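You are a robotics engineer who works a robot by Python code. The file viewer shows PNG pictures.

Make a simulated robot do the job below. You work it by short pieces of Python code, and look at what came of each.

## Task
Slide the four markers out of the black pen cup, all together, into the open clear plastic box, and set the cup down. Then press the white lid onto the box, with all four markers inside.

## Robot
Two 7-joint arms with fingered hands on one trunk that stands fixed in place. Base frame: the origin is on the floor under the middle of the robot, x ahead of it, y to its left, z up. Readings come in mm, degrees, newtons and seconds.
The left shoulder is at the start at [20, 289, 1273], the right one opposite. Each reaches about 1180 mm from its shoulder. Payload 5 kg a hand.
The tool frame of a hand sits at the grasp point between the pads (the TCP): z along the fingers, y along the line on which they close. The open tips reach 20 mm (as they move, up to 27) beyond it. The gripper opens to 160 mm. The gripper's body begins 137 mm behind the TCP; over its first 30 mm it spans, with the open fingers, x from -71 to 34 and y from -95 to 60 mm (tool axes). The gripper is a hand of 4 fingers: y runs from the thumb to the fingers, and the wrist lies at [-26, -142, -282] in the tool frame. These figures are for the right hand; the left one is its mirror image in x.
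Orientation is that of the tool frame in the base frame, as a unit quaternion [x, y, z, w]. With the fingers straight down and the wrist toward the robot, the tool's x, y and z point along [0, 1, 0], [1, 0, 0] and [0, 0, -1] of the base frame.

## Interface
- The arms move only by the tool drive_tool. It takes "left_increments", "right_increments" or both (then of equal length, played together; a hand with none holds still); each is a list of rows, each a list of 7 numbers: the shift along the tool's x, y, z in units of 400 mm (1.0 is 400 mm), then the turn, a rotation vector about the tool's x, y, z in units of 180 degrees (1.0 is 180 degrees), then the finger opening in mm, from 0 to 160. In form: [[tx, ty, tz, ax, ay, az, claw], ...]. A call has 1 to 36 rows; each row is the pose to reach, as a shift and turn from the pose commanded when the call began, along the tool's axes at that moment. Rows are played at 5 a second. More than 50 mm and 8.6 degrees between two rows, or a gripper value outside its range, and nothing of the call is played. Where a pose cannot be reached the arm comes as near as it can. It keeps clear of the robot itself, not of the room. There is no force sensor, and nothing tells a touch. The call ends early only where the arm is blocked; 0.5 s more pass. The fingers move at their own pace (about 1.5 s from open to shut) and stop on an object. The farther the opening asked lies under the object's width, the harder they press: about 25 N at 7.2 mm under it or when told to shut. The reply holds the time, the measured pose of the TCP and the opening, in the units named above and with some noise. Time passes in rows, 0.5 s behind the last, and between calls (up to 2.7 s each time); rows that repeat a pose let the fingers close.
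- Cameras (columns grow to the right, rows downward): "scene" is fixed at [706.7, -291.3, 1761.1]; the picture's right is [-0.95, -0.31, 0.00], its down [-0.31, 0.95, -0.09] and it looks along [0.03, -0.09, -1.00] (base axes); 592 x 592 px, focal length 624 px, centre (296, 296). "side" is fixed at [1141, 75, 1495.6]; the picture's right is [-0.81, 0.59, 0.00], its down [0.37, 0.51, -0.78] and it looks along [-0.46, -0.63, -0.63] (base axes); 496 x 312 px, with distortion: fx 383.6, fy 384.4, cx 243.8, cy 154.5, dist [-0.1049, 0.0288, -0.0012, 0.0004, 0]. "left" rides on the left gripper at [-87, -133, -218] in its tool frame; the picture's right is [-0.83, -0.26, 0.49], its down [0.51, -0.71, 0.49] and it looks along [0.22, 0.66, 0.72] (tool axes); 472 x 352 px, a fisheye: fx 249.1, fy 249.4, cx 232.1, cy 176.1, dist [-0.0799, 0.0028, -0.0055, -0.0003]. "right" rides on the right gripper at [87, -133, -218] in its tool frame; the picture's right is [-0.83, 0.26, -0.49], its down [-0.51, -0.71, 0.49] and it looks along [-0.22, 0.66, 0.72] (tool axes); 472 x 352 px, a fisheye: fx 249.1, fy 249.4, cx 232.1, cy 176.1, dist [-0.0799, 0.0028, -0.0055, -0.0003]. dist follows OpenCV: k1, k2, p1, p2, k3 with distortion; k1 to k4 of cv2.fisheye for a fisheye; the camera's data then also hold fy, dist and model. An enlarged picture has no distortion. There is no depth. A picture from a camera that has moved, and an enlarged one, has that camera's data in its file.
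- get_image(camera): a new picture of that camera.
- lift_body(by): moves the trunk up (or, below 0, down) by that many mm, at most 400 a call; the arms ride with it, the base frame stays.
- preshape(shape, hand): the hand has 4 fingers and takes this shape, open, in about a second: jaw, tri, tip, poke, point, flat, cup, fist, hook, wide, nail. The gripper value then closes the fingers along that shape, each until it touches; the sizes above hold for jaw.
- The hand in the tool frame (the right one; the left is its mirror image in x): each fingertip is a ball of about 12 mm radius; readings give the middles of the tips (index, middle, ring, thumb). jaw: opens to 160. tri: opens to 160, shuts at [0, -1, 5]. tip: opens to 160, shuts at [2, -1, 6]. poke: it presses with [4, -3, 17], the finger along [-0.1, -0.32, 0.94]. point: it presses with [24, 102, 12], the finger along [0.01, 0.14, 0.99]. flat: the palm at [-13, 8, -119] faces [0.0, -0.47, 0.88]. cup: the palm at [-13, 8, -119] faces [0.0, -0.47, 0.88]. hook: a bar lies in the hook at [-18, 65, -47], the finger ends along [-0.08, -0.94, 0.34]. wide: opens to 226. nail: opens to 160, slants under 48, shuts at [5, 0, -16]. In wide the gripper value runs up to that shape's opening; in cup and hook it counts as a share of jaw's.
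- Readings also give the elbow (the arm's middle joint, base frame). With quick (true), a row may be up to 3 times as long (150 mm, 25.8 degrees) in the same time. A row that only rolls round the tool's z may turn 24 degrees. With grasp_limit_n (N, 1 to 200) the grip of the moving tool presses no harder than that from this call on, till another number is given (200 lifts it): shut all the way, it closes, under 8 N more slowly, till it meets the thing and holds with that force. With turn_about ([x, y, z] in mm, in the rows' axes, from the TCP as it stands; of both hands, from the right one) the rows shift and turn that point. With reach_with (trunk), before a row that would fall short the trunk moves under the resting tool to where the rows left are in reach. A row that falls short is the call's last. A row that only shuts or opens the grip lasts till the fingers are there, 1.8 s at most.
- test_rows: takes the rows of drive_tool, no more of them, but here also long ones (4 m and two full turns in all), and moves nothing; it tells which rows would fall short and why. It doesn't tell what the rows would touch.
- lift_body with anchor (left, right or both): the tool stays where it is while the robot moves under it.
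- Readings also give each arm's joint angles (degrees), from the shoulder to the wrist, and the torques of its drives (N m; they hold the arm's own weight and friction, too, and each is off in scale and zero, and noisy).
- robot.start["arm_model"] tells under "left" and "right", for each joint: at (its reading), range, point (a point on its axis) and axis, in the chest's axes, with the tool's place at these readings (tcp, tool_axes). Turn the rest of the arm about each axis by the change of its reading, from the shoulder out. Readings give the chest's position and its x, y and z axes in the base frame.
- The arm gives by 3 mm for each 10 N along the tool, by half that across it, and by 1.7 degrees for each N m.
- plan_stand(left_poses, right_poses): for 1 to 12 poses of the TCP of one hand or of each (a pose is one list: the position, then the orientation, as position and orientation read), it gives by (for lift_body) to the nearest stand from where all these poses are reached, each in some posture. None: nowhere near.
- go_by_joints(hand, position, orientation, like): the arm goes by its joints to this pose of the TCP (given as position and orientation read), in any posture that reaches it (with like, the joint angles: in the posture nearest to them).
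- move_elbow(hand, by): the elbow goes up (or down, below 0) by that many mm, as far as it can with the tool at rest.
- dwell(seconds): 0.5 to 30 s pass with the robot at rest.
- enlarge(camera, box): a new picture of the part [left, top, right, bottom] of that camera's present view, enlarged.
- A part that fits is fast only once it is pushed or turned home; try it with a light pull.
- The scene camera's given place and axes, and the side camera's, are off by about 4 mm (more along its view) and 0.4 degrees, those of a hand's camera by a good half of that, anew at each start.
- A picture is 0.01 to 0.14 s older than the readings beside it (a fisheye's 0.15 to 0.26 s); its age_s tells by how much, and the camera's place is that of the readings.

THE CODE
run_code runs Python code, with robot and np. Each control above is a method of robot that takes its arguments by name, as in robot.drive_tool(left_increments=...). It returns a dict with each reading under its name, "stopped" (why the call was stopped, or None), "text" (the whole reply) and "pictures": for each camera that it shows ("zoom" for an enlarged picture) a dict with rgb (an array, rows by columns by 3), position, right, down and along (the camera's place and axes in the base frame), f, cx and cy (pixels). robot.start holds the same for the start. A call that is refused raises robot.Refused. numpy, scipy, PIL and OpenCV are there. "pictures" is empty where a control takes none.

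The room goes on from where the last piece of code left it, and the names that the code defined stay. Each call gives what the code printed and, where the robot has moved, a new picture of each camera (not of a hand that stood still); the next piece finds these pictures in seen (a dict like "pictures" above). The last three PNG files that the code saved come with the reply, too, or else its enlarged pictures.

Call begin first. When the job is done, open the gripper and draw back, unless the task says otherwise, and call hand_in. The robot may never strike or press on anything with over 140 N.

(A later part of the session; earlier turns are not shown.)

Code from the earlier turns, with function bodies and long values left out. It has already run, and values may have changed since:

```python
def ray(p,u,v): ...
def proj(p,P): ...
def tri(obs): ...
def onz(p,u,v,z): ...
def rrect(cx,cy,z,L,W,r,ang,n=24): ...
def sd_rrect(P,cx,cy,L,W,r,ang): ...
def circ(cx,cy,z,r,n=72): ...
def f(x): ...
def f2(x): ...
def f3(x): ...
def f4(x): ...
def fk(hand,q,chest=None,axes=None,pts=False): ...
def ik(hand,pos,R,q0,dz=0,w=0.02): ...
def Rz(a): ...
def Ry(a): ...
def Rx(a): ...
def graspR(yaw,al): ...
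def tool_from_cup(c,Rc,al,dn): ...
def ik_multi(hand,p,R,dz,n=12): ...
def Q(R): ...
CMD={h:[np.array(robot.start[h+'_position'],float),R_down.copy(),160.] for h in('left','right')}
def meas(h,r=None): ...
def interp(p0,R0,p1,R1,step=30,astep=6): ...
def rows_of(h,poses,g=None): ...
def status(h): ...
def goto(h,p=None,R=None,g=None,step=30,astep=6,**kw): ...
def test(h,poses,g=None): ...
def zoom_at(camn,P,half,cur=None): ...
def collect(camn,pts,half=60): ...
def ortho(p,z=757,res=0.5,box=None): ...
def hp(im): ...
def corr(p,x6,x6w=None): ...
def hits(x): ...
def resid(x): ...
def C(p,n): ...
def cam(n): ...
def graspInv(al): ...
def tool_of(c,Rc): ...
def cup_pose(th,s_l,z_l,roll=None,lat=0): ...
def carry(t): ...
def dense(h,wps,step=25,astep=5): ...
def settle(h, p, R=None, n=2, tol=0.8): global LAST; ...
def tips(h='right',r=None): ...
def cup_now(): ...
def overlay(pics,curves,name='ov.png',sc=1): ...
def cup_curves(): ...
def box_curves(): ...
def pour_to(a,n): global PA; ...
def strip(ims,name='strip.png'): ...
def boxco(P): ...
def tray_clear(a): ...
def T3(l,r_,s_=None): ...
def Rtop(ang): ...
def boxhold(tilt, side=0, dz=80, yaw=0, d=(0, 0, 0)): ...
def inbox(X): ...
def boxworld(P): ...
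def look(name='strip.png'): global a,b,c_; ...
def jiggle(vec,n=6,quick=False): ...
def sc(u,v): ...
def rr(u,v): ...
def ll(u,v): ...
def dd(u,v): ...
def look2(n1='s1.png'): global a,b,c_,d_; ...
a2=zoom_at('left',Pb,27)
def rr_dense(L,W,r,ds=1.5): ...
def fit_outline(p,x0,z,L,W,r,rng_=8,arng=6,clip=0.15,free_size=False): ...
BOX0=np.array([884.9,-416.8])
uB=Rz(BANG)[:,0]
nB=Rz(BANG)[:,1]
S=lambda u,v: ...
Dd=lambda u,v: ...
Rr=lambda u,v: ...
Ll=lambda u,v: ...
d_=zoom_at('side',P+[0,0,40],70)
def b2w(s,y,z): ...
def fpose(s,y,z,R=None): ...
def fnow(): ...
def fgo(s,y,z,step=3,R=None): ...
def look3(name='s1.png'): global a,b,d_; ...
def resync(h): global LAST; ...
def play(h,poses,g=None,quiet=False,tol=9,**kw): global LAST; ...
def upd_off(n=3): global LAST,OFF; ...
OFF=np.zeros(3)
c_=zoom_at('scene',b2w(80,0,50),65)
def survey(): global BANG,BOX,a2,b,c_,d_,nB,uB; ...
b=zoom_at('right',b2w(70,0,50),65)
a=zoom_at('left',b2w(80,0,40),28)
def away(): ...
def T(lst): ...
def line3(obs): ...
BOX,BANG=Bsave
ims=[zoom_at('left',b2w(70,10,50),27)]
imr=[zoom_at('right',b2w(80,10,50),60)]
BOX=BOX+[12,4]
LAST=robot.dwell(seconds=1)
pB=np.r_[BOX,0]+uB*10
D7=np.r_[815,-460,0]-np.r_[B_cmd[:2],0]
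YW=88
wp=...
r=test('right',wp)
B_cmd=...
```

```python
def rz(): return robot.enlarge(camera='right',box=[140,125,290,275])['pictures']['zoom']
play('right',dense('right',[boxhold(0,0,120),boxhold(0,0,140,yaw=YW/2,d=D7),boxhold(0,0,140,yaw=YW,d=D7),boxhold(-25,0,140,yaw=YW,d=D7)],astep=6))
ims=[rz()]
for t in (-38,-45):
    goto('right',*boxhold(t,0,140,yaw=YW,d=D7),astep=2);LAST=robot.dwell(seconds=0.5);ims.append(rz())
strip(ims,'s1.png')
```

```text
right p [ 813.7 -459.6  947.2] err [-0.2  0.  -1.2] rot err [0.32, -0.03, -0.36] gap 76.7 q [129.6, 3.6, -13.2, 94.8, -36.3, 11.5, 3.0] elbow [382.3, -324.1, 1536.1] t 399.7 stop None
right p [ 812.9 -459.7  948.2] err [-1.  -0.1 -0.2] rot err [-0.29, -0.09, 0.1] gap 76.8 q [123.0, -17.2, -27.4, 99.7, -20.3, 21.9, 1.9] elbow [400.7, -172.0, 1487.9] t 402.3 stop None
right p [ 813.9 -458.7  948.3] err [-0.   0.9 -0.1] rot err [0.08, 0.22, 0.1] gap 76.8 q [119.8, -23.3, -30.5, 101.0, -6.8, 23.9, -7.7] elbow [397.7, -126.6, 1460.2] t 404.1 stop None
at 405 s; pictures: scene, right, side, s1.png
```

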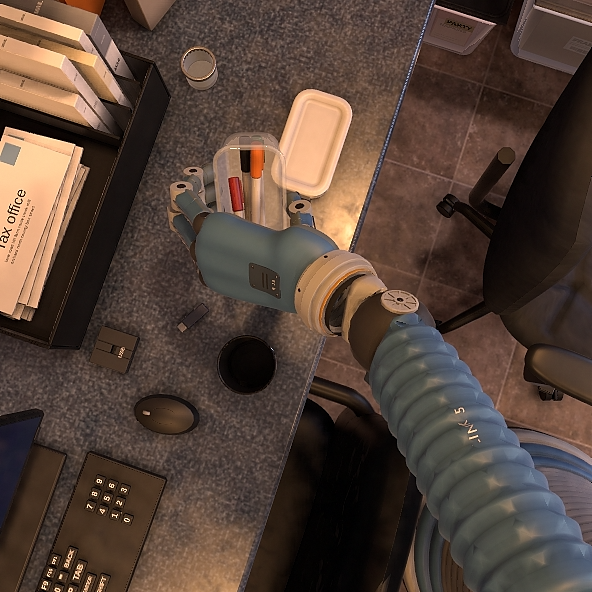

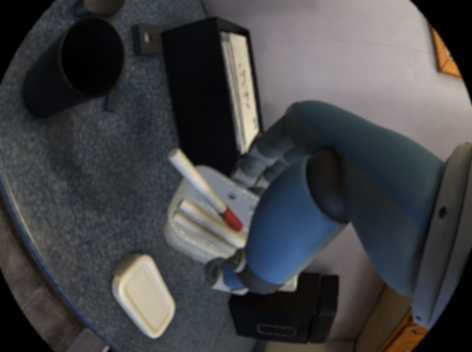

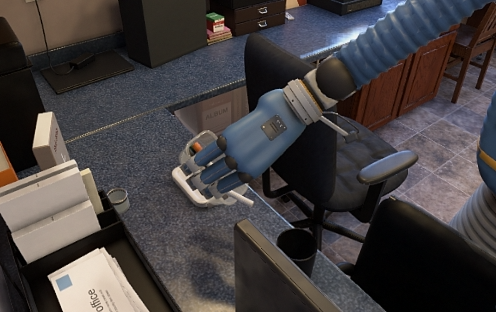

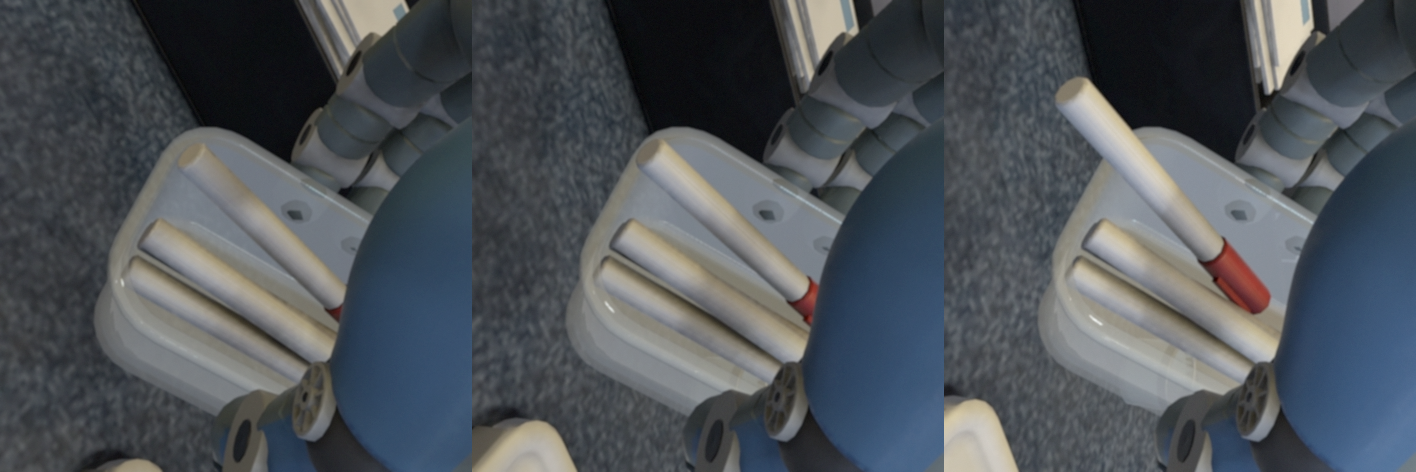

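```python
ims=[]
for t in (-30,-12,0):
    goto('right',*boxhold(t,0,140,yaw=YW,d=D7),astep=2.5);LAST=robot.dwell(seconds=0.5);ims.append(rz())
strip(ims,'s1.png')
```

```text
right p [ 813.7 -459.3  948. ] err [-0.2  0.3 -0.4] rot err [-0.01, 0.23, 0.21] gap 76.8 q [128.7, -1.0, -15.0, 96.8, -20.0, 14.4, -11.9] elbow [394.9, -290.7, 1531.9] t 406.6 stop None
right p [ 812.6 -460.7  948. ] err [-1.3 -1.1 -0.4] rot err [0.09, -0.16, -0.14] gap 76.5 q [130.4, 25.9, 4.2, 88.3, -31.4, -4.6, -17.1] elbow [348.7, -481.0, 1513.0] t 410.0 stop None
right p [ 812.9 -460.5  947.6] err [-1.  -0.9 -0.8] rot err [-0.03, 0.16, -0.02] gap 76.5 q [125.1, 39.5, 18.9, 80.3, -30.3, -18.9, -24.8] elbow [327.0, -564.0, 1452.9] t 412.2 stop None
at 413 s; pictures: scene, right, side, s1.png
```

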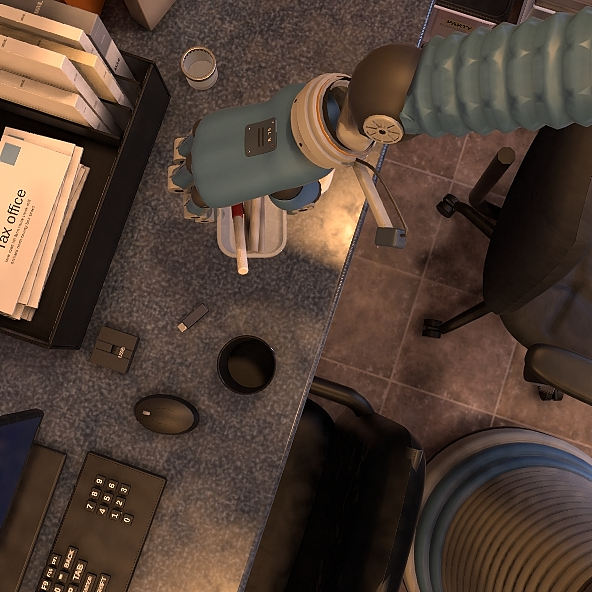

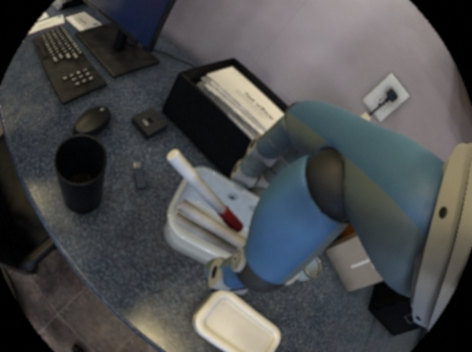

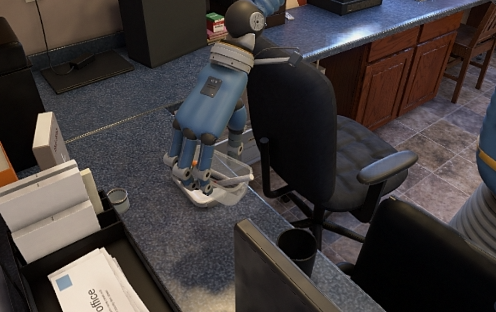

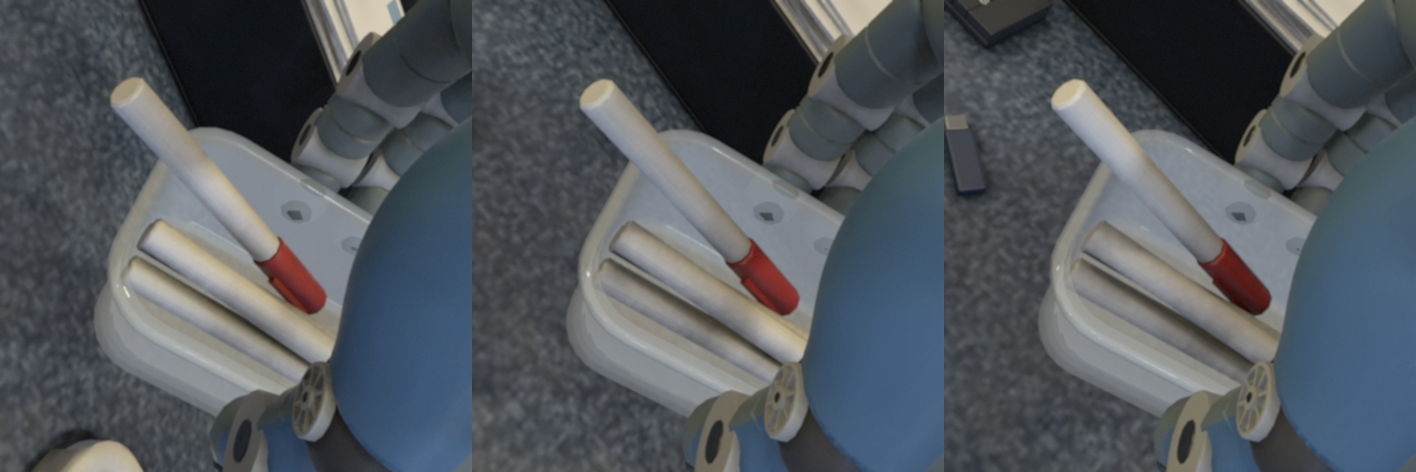

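```python
YW2=45-BANG
tgt=np.array([855,-432.]);D8=np.r_[tgt+Rz(45)[:2,0]*10,0]+OFF*[1,1,0]-np.r_[B_cmd[:2],0]
play('right',dense('right',[boxhold(0,0,80,yaw=YW2,d=D8)],step=12,astep=4))
goto('right',*boxhold(0,0,8,yaw=YW2,d=D8),step=10)
goto('right',*boxhold(0,0,-0.5,yaw=YW2,d=D8),step=1.5)
p,R,_=CMD['right']
play('right',[(p,R,g) for g in (77,80,84,88,95,105,120,120)])
goto('right',p+[0,0,110],step=15)
BOX=tgt.copy();BANG=45.;RP=Rtop(115)
goto('right',[840,-560,980],RP,step=30)
LAST=robot.preshape(shape='poke',hand='right');CMD['right'][2]=0.
LAST=robot.dwell(seconds=2);print(LAST['right_fingertips'])
def survey(sh=(0,0),k=1.):
    global c_,d_,b,a2,BOX,BANG,uB,nB
    Pb=np.r_[BOX+sh,795]
    c_=zoom_at('scene',Pb,66*k);d_=zoom_at('side',Pb,42*k);b=zoom_at('right',Pb,58*k);a2=zoom_at('left',Pb,28*k)
    x,s_=fit_outline(C(c_,'scene'),[*BOX,BANG],817,163.6,91,27.9,11,5,clip=0.5);print('box',x,round(s_,2),'from start',x[:2]-BOX0)
    BOX=x[:2].copy();BANG=x[2];uB=Rz(BANG)[:,0];nB=Rz(BANG)[:,1]
    strip([c_,d_],'s1.png');strip([b,a2],'s2.png')
survey((15,15),1.15)
```

```text
right p [ 861.4 -424.2  887.2] err [-0.4 -0.1 -1.2] rot err [-0.15, 0.06, -0.23] gap 76.5 q [113.1, -14.7, -29.1, 75.8, 12.1, -16.1, 42.6] elbow [432.1, -193.7, 1422.7] t 417.5 stop None
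right p [ 861.2 -424.2  816.7] err [-0.6 -0.1  0.3] rot err [-0.15, 0.06, -0.23] gap 76.5 q [105.7, -14.6, -30.6, 72.3, 12.9, -13.1, 45.1] elbow [450.0, -194.5, 1366.2] t 419.6 stop None
right p [ 862.6 -425.   807.8] err [ 0.8 -0.9 -0.1] rot err [-0.11, -0.04, -0.23] gap 76.5 q [104.7, -14.6, -30.9, 71.8, 13.1, -12.7, 45.5] elbow [451.7, -193.4, 1359.9] t 421.6 stop None
right p [ 861.  -423.1  807.3] err [-0.8  1.  -0.6] rot err [-0.15, 0.06, -0.23] gap 119.1 q [104.6, -14.6, -31.0, 71.6, 13.1, -12.9, 45.5] elbow [449.5, -193.0, 1362.5] t 424.6 stop None
right p [ 862.  -425.4  917.4] err [ 0.2 -1.3 -0.5] rot err [-0.15, 0.06, -0.23] gap 119.1 q [115.8, -14.7, -28.8, 76.5, 11.9, -17.7, 41.6] elbow [430.1, -192.8, 1442.3] t 426.7 stop None
right p [ 839.7 -559.7  980.1] err [-0.3  0.3  0.1] rot err [0.09, 0.35, -0.09] gap 119.2 q [117.9, 45.0, 28.5, 60.6, -22.2, -37.4, -46.1] elbow [323.7, -593.2, 1404.7] t 430.3 stop None
[[5.0, 2.1, 4.7], [-16.0, -5.6, -73.9], [-45.2, -10.8, -87.3], [10.7, -5.3, -64.8]]
box [ 855.7 -432.8   44.4] 0.44 from start [-29.2 -16. ]
at 434 s; pictures: scene, right, side, s1.png, s2.png
```

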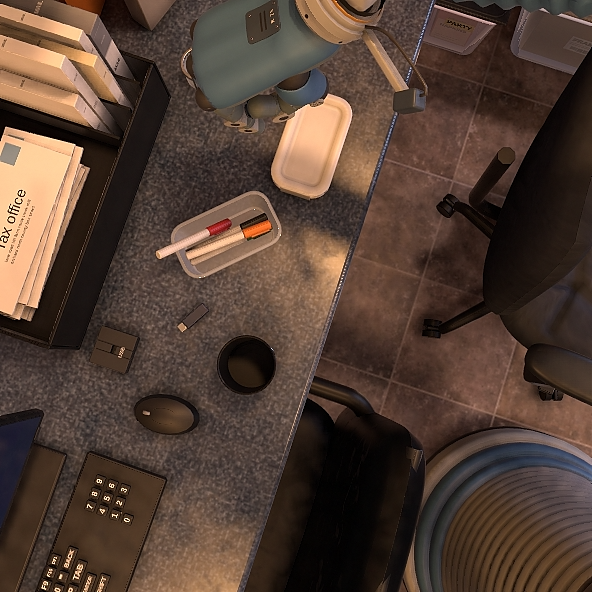

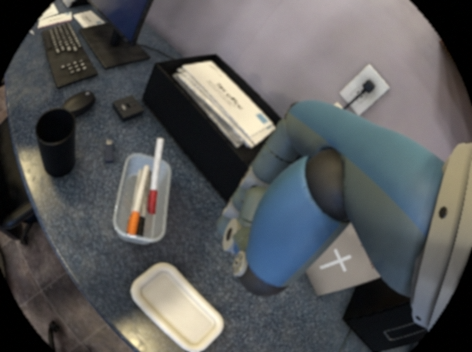

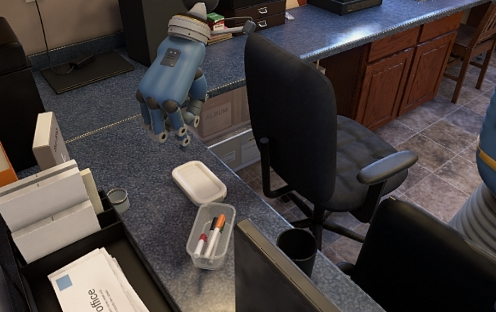

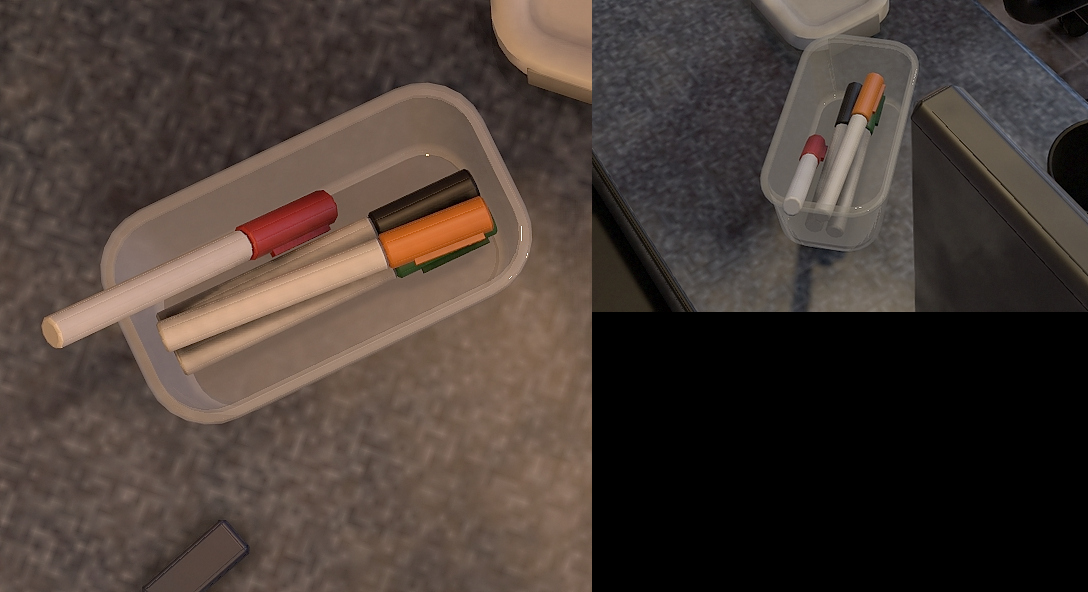

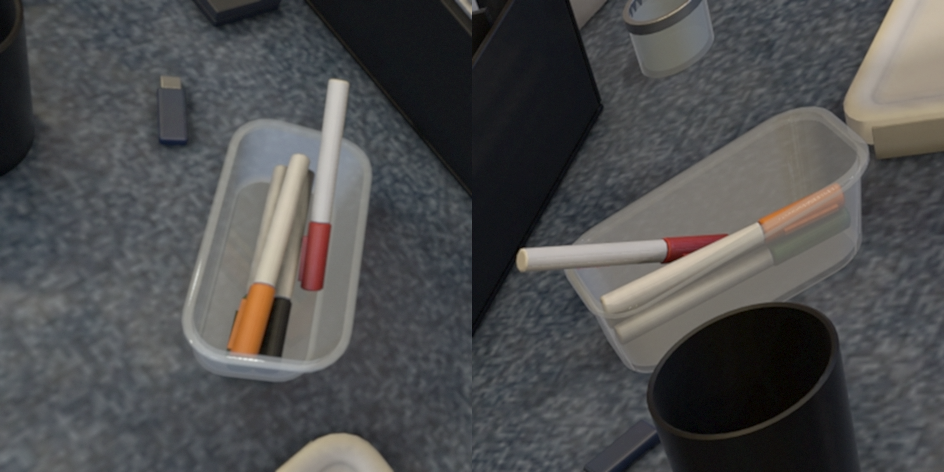

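```python
m=T([('R tail',[S(52,333),Dd(791,207),Rr(339,83),Ll(523,260)]),('R j',[S(243,244),Dd(811,159),Rr(319,226),Ll(665,251)]),('R tip',[S(328,204),Dd(817,142),Rr(312,283)]),
     ('O tail',[S(164,337),Dd(825,209),Rr(299,158),Ll(607,306)]),('O j',[S(386,251),Dd(859,119),Rr(263,287),Ll(763,234)]),('K j',[S(375,226),Dd(843,126),Rr(281,301)])])
ax=m['R j']-m['R tail'];ax/=np.linalg.norm(ax);print(ax,m['R tail']+139.4*ax, 'fulcrum z',m['R tail']+ax*(8.5-m['R tail'][0])/ax[0])
print('tail world',b2w(*m['R tail']))
```

```text
R tail [-21.1   9.3  91. ] 0.9
R j [57.5 20.4 37.8] 1.3
R tip [92.1 25.3 17.4] 1.7
O tail [12.7 -1.2 42.3] 1.6
O j [105.7  -5.4  31.4] 1.2
K j [107.4   8.2  19.7] 0.4
[ 0.8  0.1 -0.6] [93.5 25.5 13.4] fulcrum z [ 8.5 13.5 71. ]
tail world [ 935.9 -367.4  849. ]
at 434 s; pictures: none, as the robot has not moved
```

```python
FT=np.array([5.5,1.0,4.9])
RP=Rtop(115)@Rx(-25)
r=test('right',[fpose(-7,6,150),fpose(-10,8,95),fpose(20,12,75)])
assert 'every row' in r['text']
goto('right',*fpose(-7,6,150));upd_off()
fgo(-7,6,115,8);upd_off();fgo(-7.4,6.3,107,2)
print(LAST['right_fingertips'])
def look4():
    global a,b,d_
    a=zoom_at('left',b2w(55,10,55),31);b=zoom_at('right',b2w(70,10,45),70);d_=zoom_at('side',b2w(60,10,50),42);return a,b,d_
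strip(look4(),'s1.png')
fgo(-9,7.5,101.5,1.5)
strip(look4(),'s2.png')
```

```text
every row is in reach
right fingertips at the last pose, as now bent (base frame): [[909.0, -397.0, 834.0], [881.0, -434.0, 902.0], [884.0, -464.0, 912.0], [874.0, -408.0, 894.0]]
right p [ 923.7 -381.3  912.8] err [ 0.9 -1.   0.4] rot err [-0.11, 0.39, 0.01] gap 0.1 q [95.0, 48.8, 58.1, 72.7, -17.4, -4.9, -62.5] elbow [338.1, -607.4, 1287.2] t 436.0 stop None
OFF [-0.2 -1.  -0.5]
finger [ -8.3   5.7 114.5] want (-7, 6, 115) None
OFF [-1.  -2.   0.2]
finger [ -6.1   7.4 107.2] want (-7.4, 6.3, 107) None
[[5.0, 2.1, 4.7], [-16.0, -5.6, -73.9], [-45.2, -10.8, -87.3], [10.7, -5.3, -64.8]]
finger [ -7.1   7.6 101.4] want (-9, 7.5, 101.5) None
at 443 s; pictures: scene, right, side, s1.png, s2.png
```

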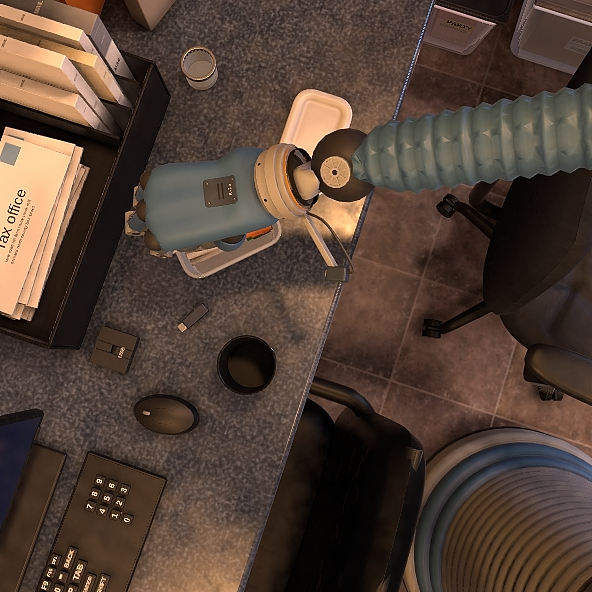

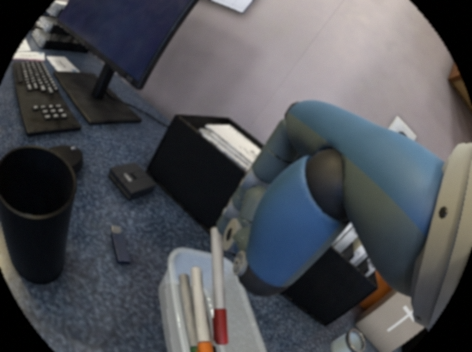

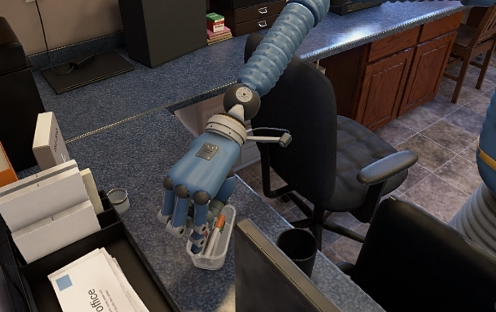

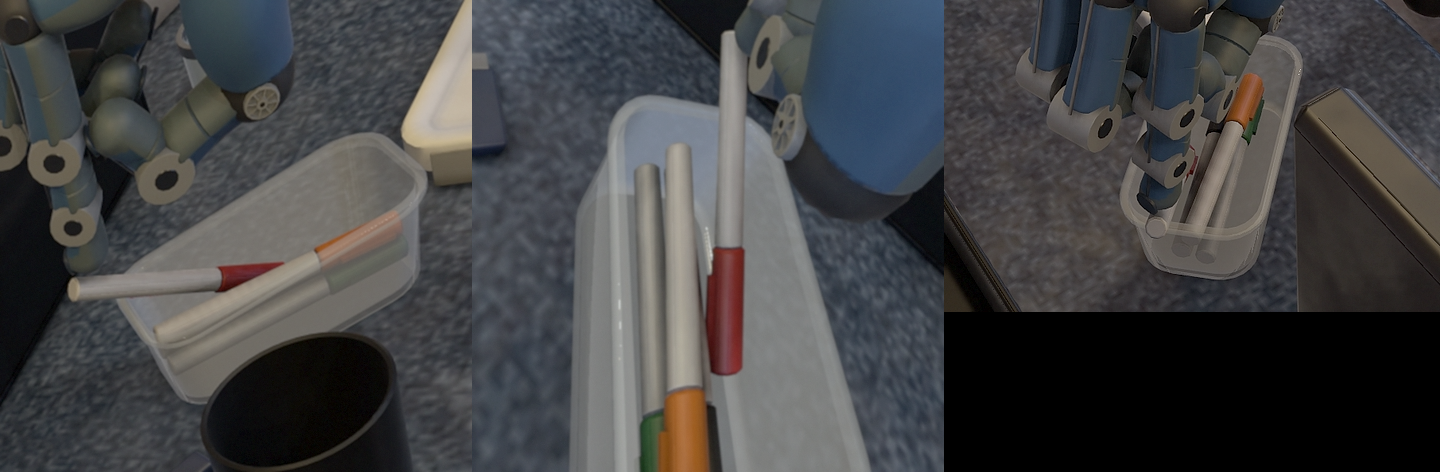

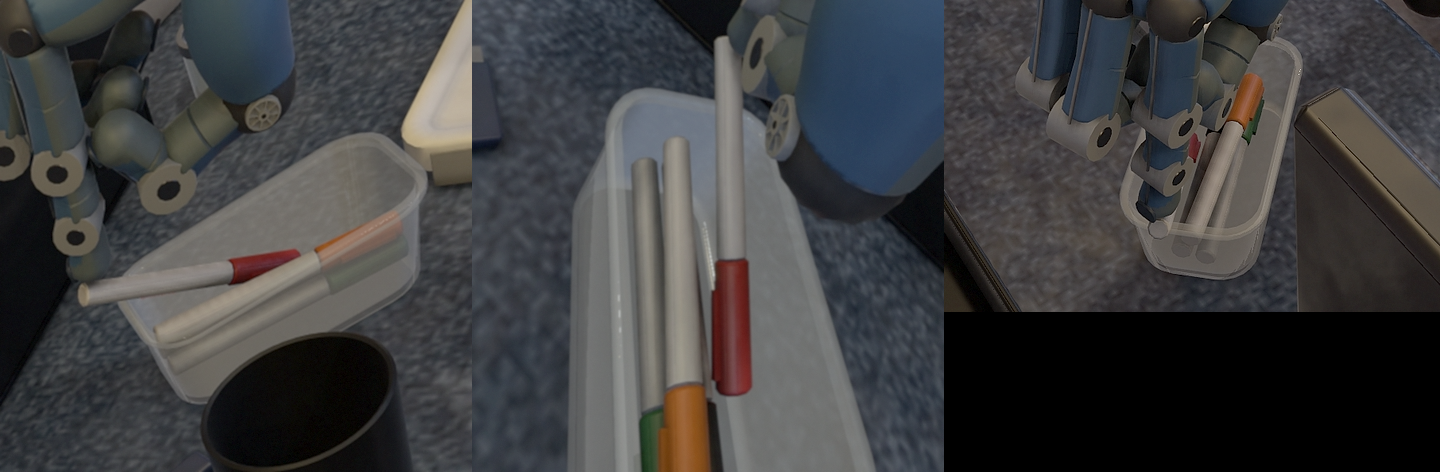

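```python
La=lambda u,v:(C(a,'left'),u,v);Rb=lambda u,v:(C(b,'right'),u-472,v);Ds=lambda u,v:(C(d_,'side'),u-944,v)
m=T([('R tail',[La(84,295),Rb(722,40),Ds(1158,229)]),('R j',[La(231,271),Rb(733,263)])])
ax=m['R j']-m['R tail'];ax/=np.linalg.norm(ax);print(ax.round(3).tolist(),'tip',m['R tail']+139.4*ax, 'at rim',m['R tail']+ax*(8.5-m['R tail'][0])/ax[0])
v=fnow()-m['R tail'];print('ball along',v@ax,'perp',v-(v@ax)*ax,np.linalg.norm(v-(v@ax)*ax))
```

```text
R tail [-16.9   9.1  83.2] 1.4
R j [65.5 25.1 34.5] 0.4
[0.849, 0.165, -0.502] tip [101.4  32.1  13.2] at rim [ 8.5 14.  68.2]
ball along -1.0415880470924372 perp [10.7 -1.3 17.6] 20.661082980586713
at 443 s; pictures: none, as the robot has not moved
```

```python
fgo(-6,7,107,2);fgo(-1,7,104,2);fgo(-2,7,99.5,1.5)
strip(look4(),'s1.png')
fgo(-9,8.5,96.5,1.2)
strip(look4(),'s2.png')
```

```text
finger [ -3.5   8.4 106.8] want (-6, 7, 107) None
finger [  1.5   7.9 104.4] want (-1, 7, 104) None
finger [  0.1   7.7 100.2] want (-2, 7, 99.5) None
finger [-6.6  8.  96.5] want (-9, 8.5, 96.5) None
at 448 s; pictures: scene, right, side, s1.png, s2.png
```

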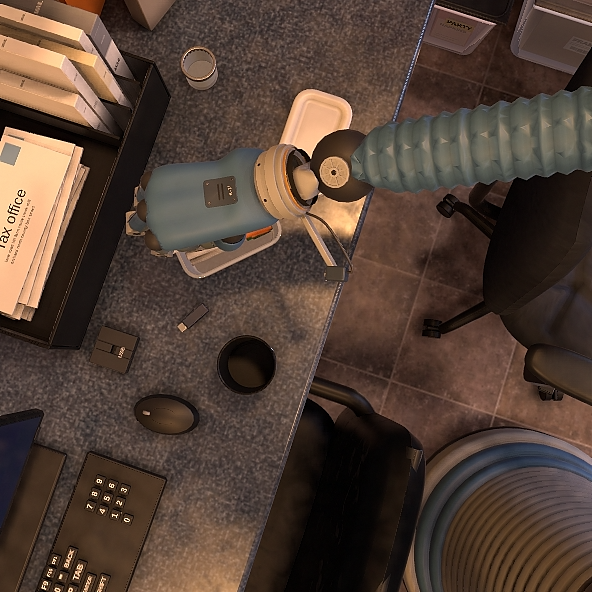

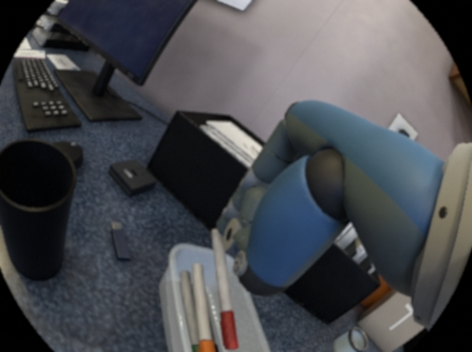

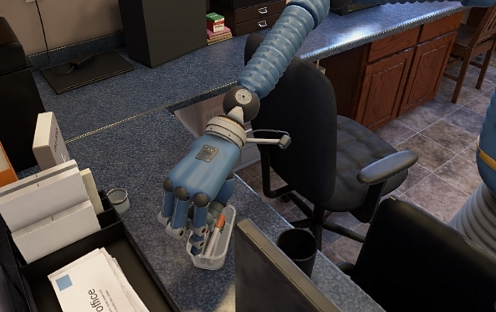

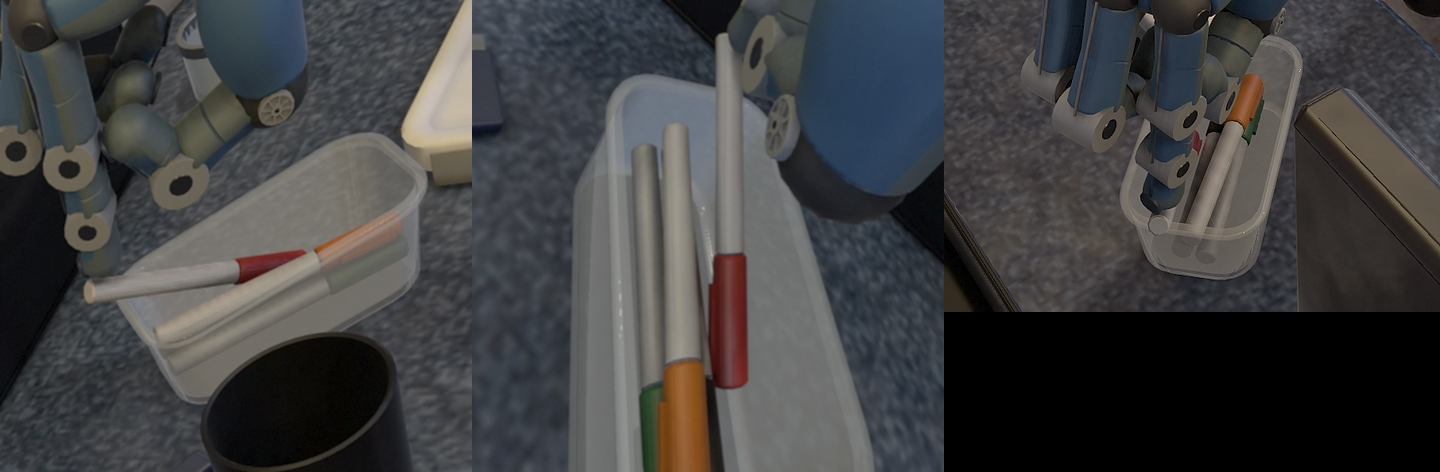

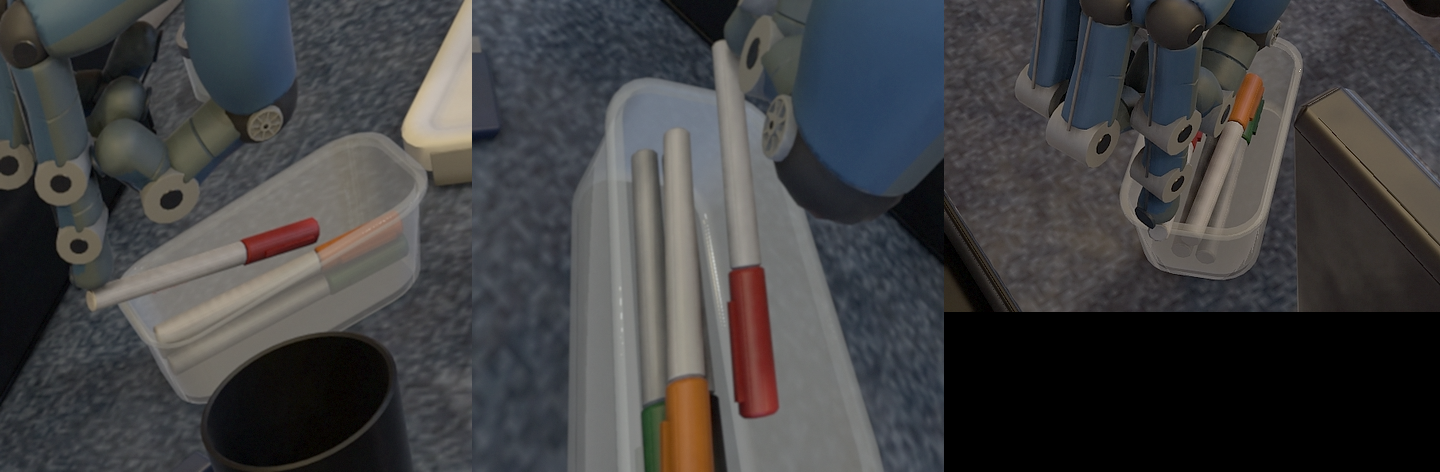

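```python
m=T([('R tail',[La(92,300),Rb(720,45),Ds(1158,232)]),('R j',[La(243,251),Rb(747,271)]),('R tip',[La(316,229),Rb(759,410)])])
def frel(ds,dy,dz,step=1):
    goto('right',CMD['right'][0]+Rz(BANG+180)@np.array([ds,dy,dz],float),step=step,quiet=True);print('finger',fnow())
frel(0,4,-1)
strip(look4(),'s1.png')
```

```text
R tail [-14.   10.6  76.9] 0.9
R j [75.  24.7 42.2] 0.5
R tip [116.7  26.5  28.7] 0.1
finger [-7.9 13.8 95.1]
at 450 s; pictures: scene, right, side, s1.png
```

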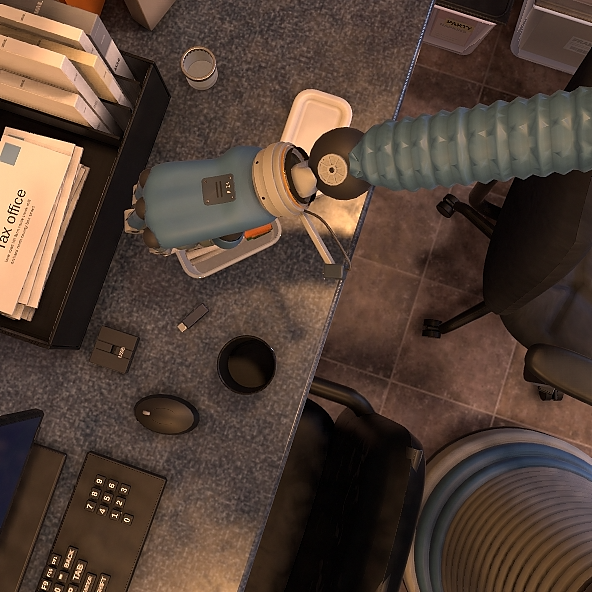

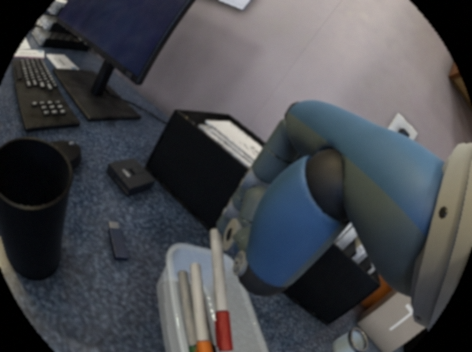

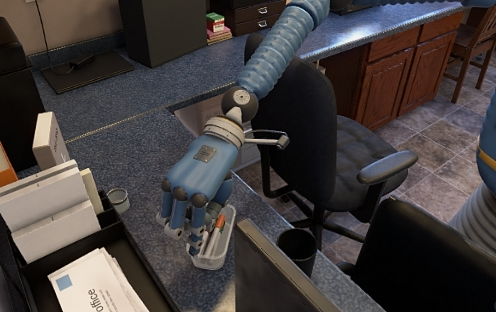

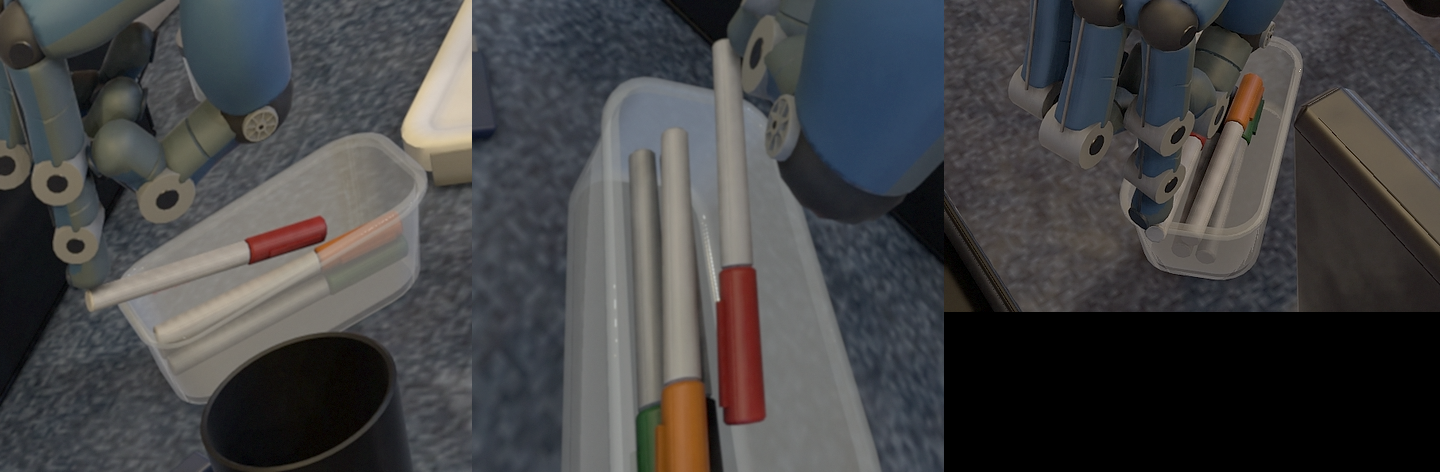

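```python
m=T([('R tail',[La(90,301),Rb(721,43),Ds(1154,234)]),('R j',[La(248,251),Rb(738,270)]),('R tip',[La(324,226),Rb(745,416)])])
frel(0,4,-0.5)
strip(look4(),'s1.png')
```

```text
R tail [-15.5  11.8  76.5] 0.9
R j [75.9 17.4 45.6] 0.5
R tip [118.4  16.   34.7] 0.2
finger [-6.2 17.2 95.4]
at 452 s; pictures: scene, right, side, s1.png
```

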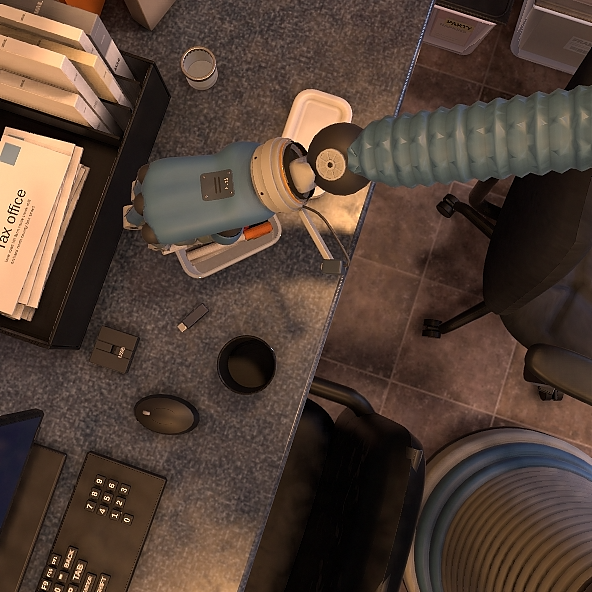

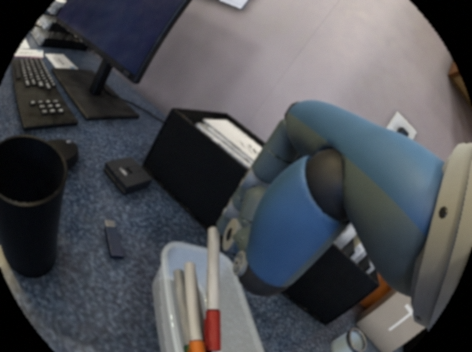

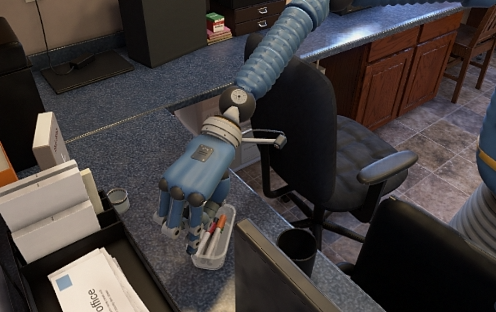

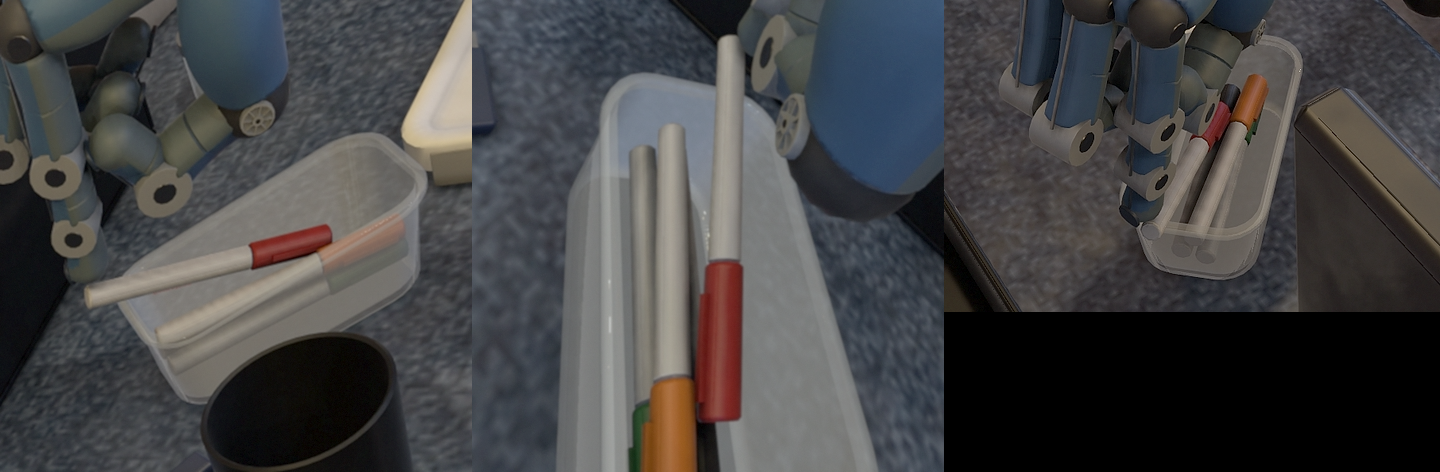

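```python
m=T([('R tail',[La(90,297),Rb(729,41),Ds(1149,233)]),('R j',[La(252,255),Rb(725,265),Ds(1204,143)]),('R tip',[La(330,234),Rb(721,414)])])
frel(0.5,0,3,0.6)
strip(look4(),'s1.png')
frel(0,0,10,1.2)
strip(look4(),'s2.png')
```

```text
R tail [-14.5  15.   76.2] 1.0
R j [76.2  7.8 48.5] 1.5
R tip [117.7   6.5  34.8] 0.1
finger [-5.1 16.8 98.2]
finger [ -6.3  16.  108.9]
at 456 s; pictures: scene, right, side, s1.png, s2.png
```

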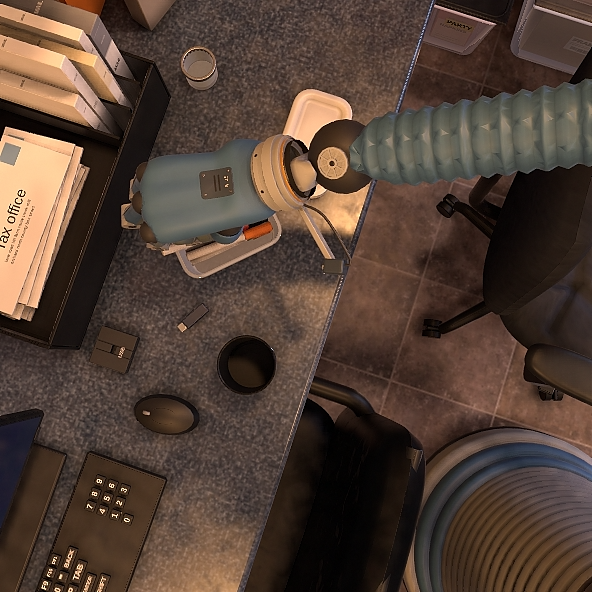

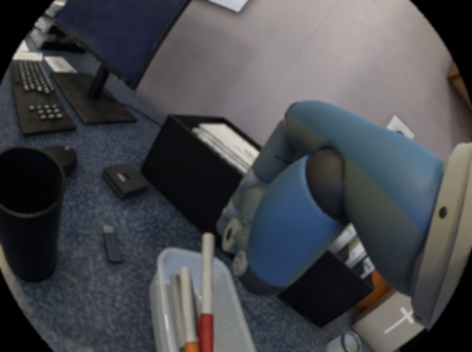

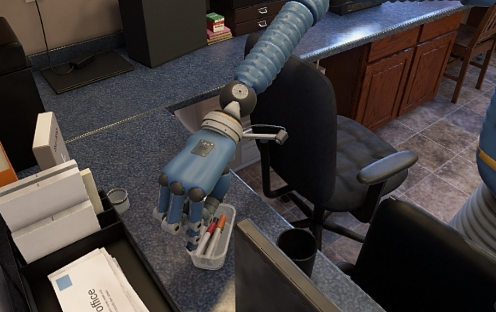

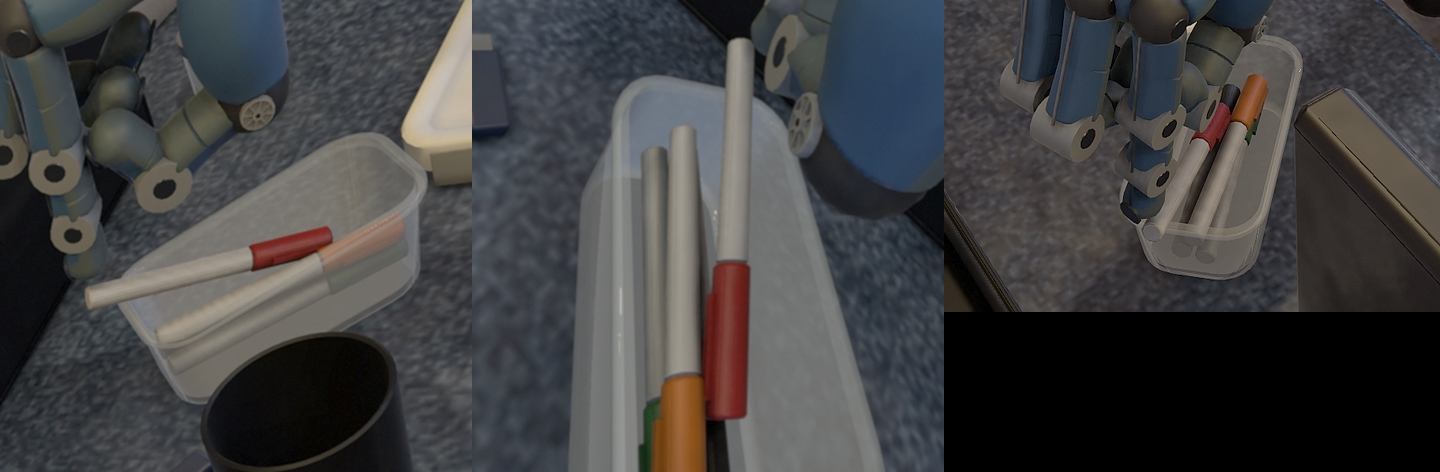

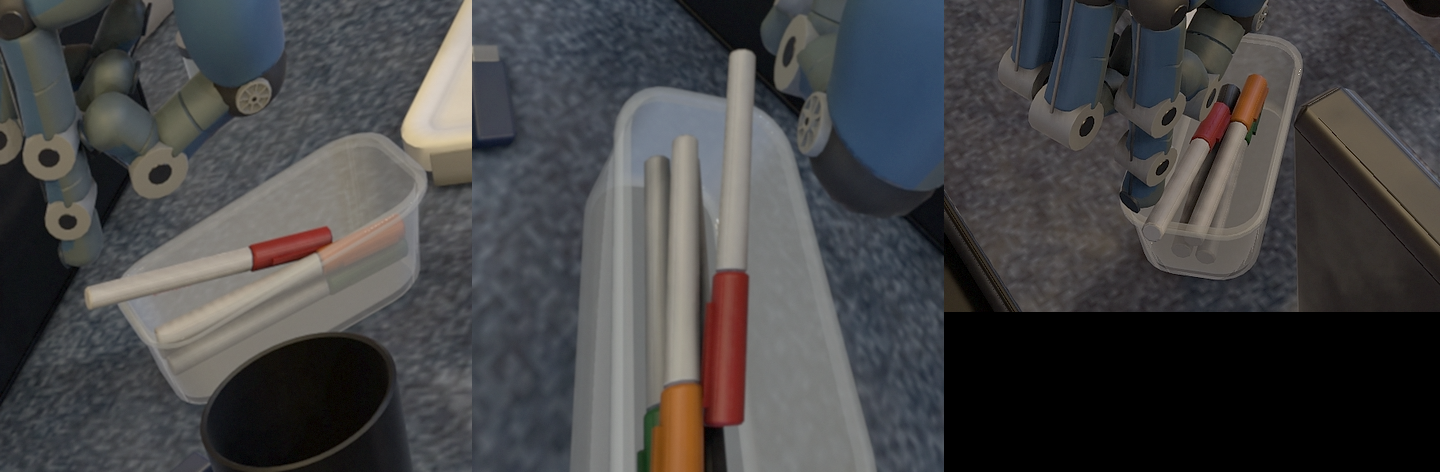

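```python
fgo(-34,15,105,6);upd_off();fgo(-34,15,80,4)
fgo(-18,14.5,78,1.5)
strip(look4(),'s1.png')
fgo(-6,13,76.5,1.5)
strip(look4(),'s2.png')
```

```text
finger [-32.1  15.4 106.1] want (-34, 15, 105) None
OFF [-0.1 -0.7 -1. ]
finger [-33.8  15.9  78.9] want (-34, 15, 80) None
finger [-18.3  13.8  77.4] want (-18, 14.5, 78) None
finger [-6.4 13.5 75.6] want (-6, 13, 76.5) None
at 466 s; pictures: scene, right, side, s1.png, s2.png
```

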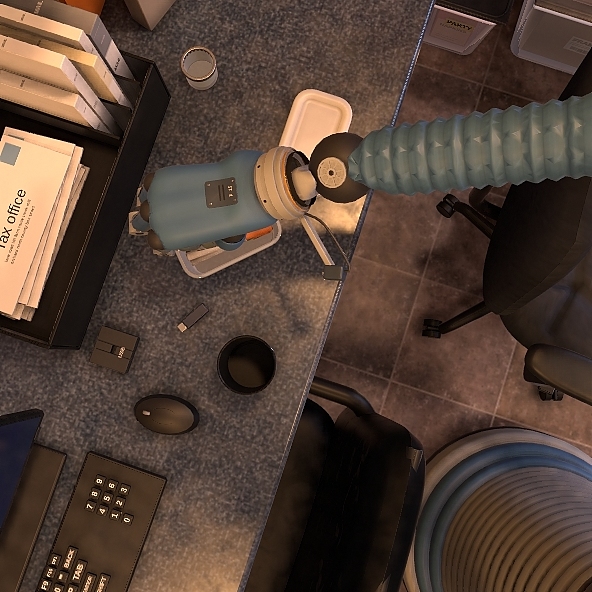

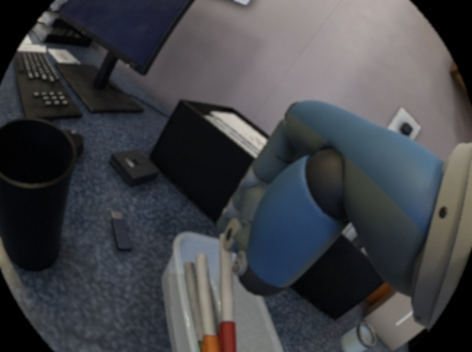

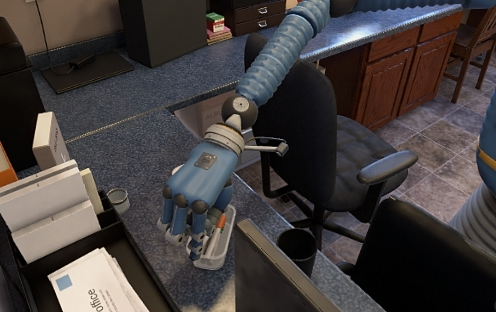

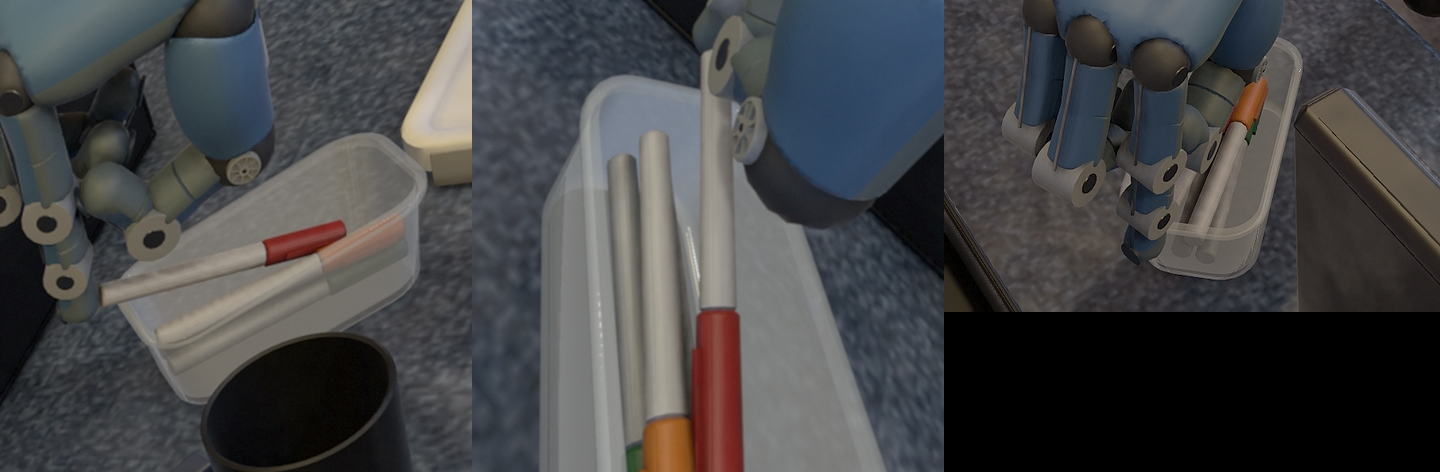

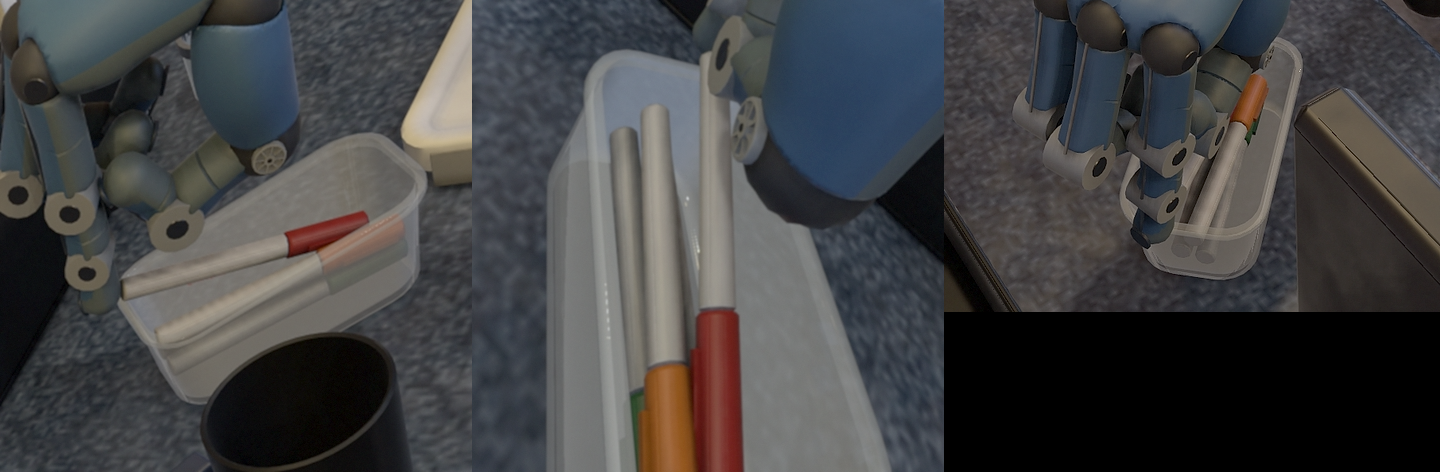

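```python
fgo(2,11.5,76.5,1.5)
strip(look4(),'s1.png')
fgo(9,10.5,76,1.5)
strip(look4(),'s2.png')
```

```text
finger [ 1.9 12.5 76.2] want (2, 11.5, 76.5) None
finger [ 7.7 11.  75.7] want (9, 10.5, 76) None
at 469 s; pictures: scene, right, side, s1.png, s2.png
```

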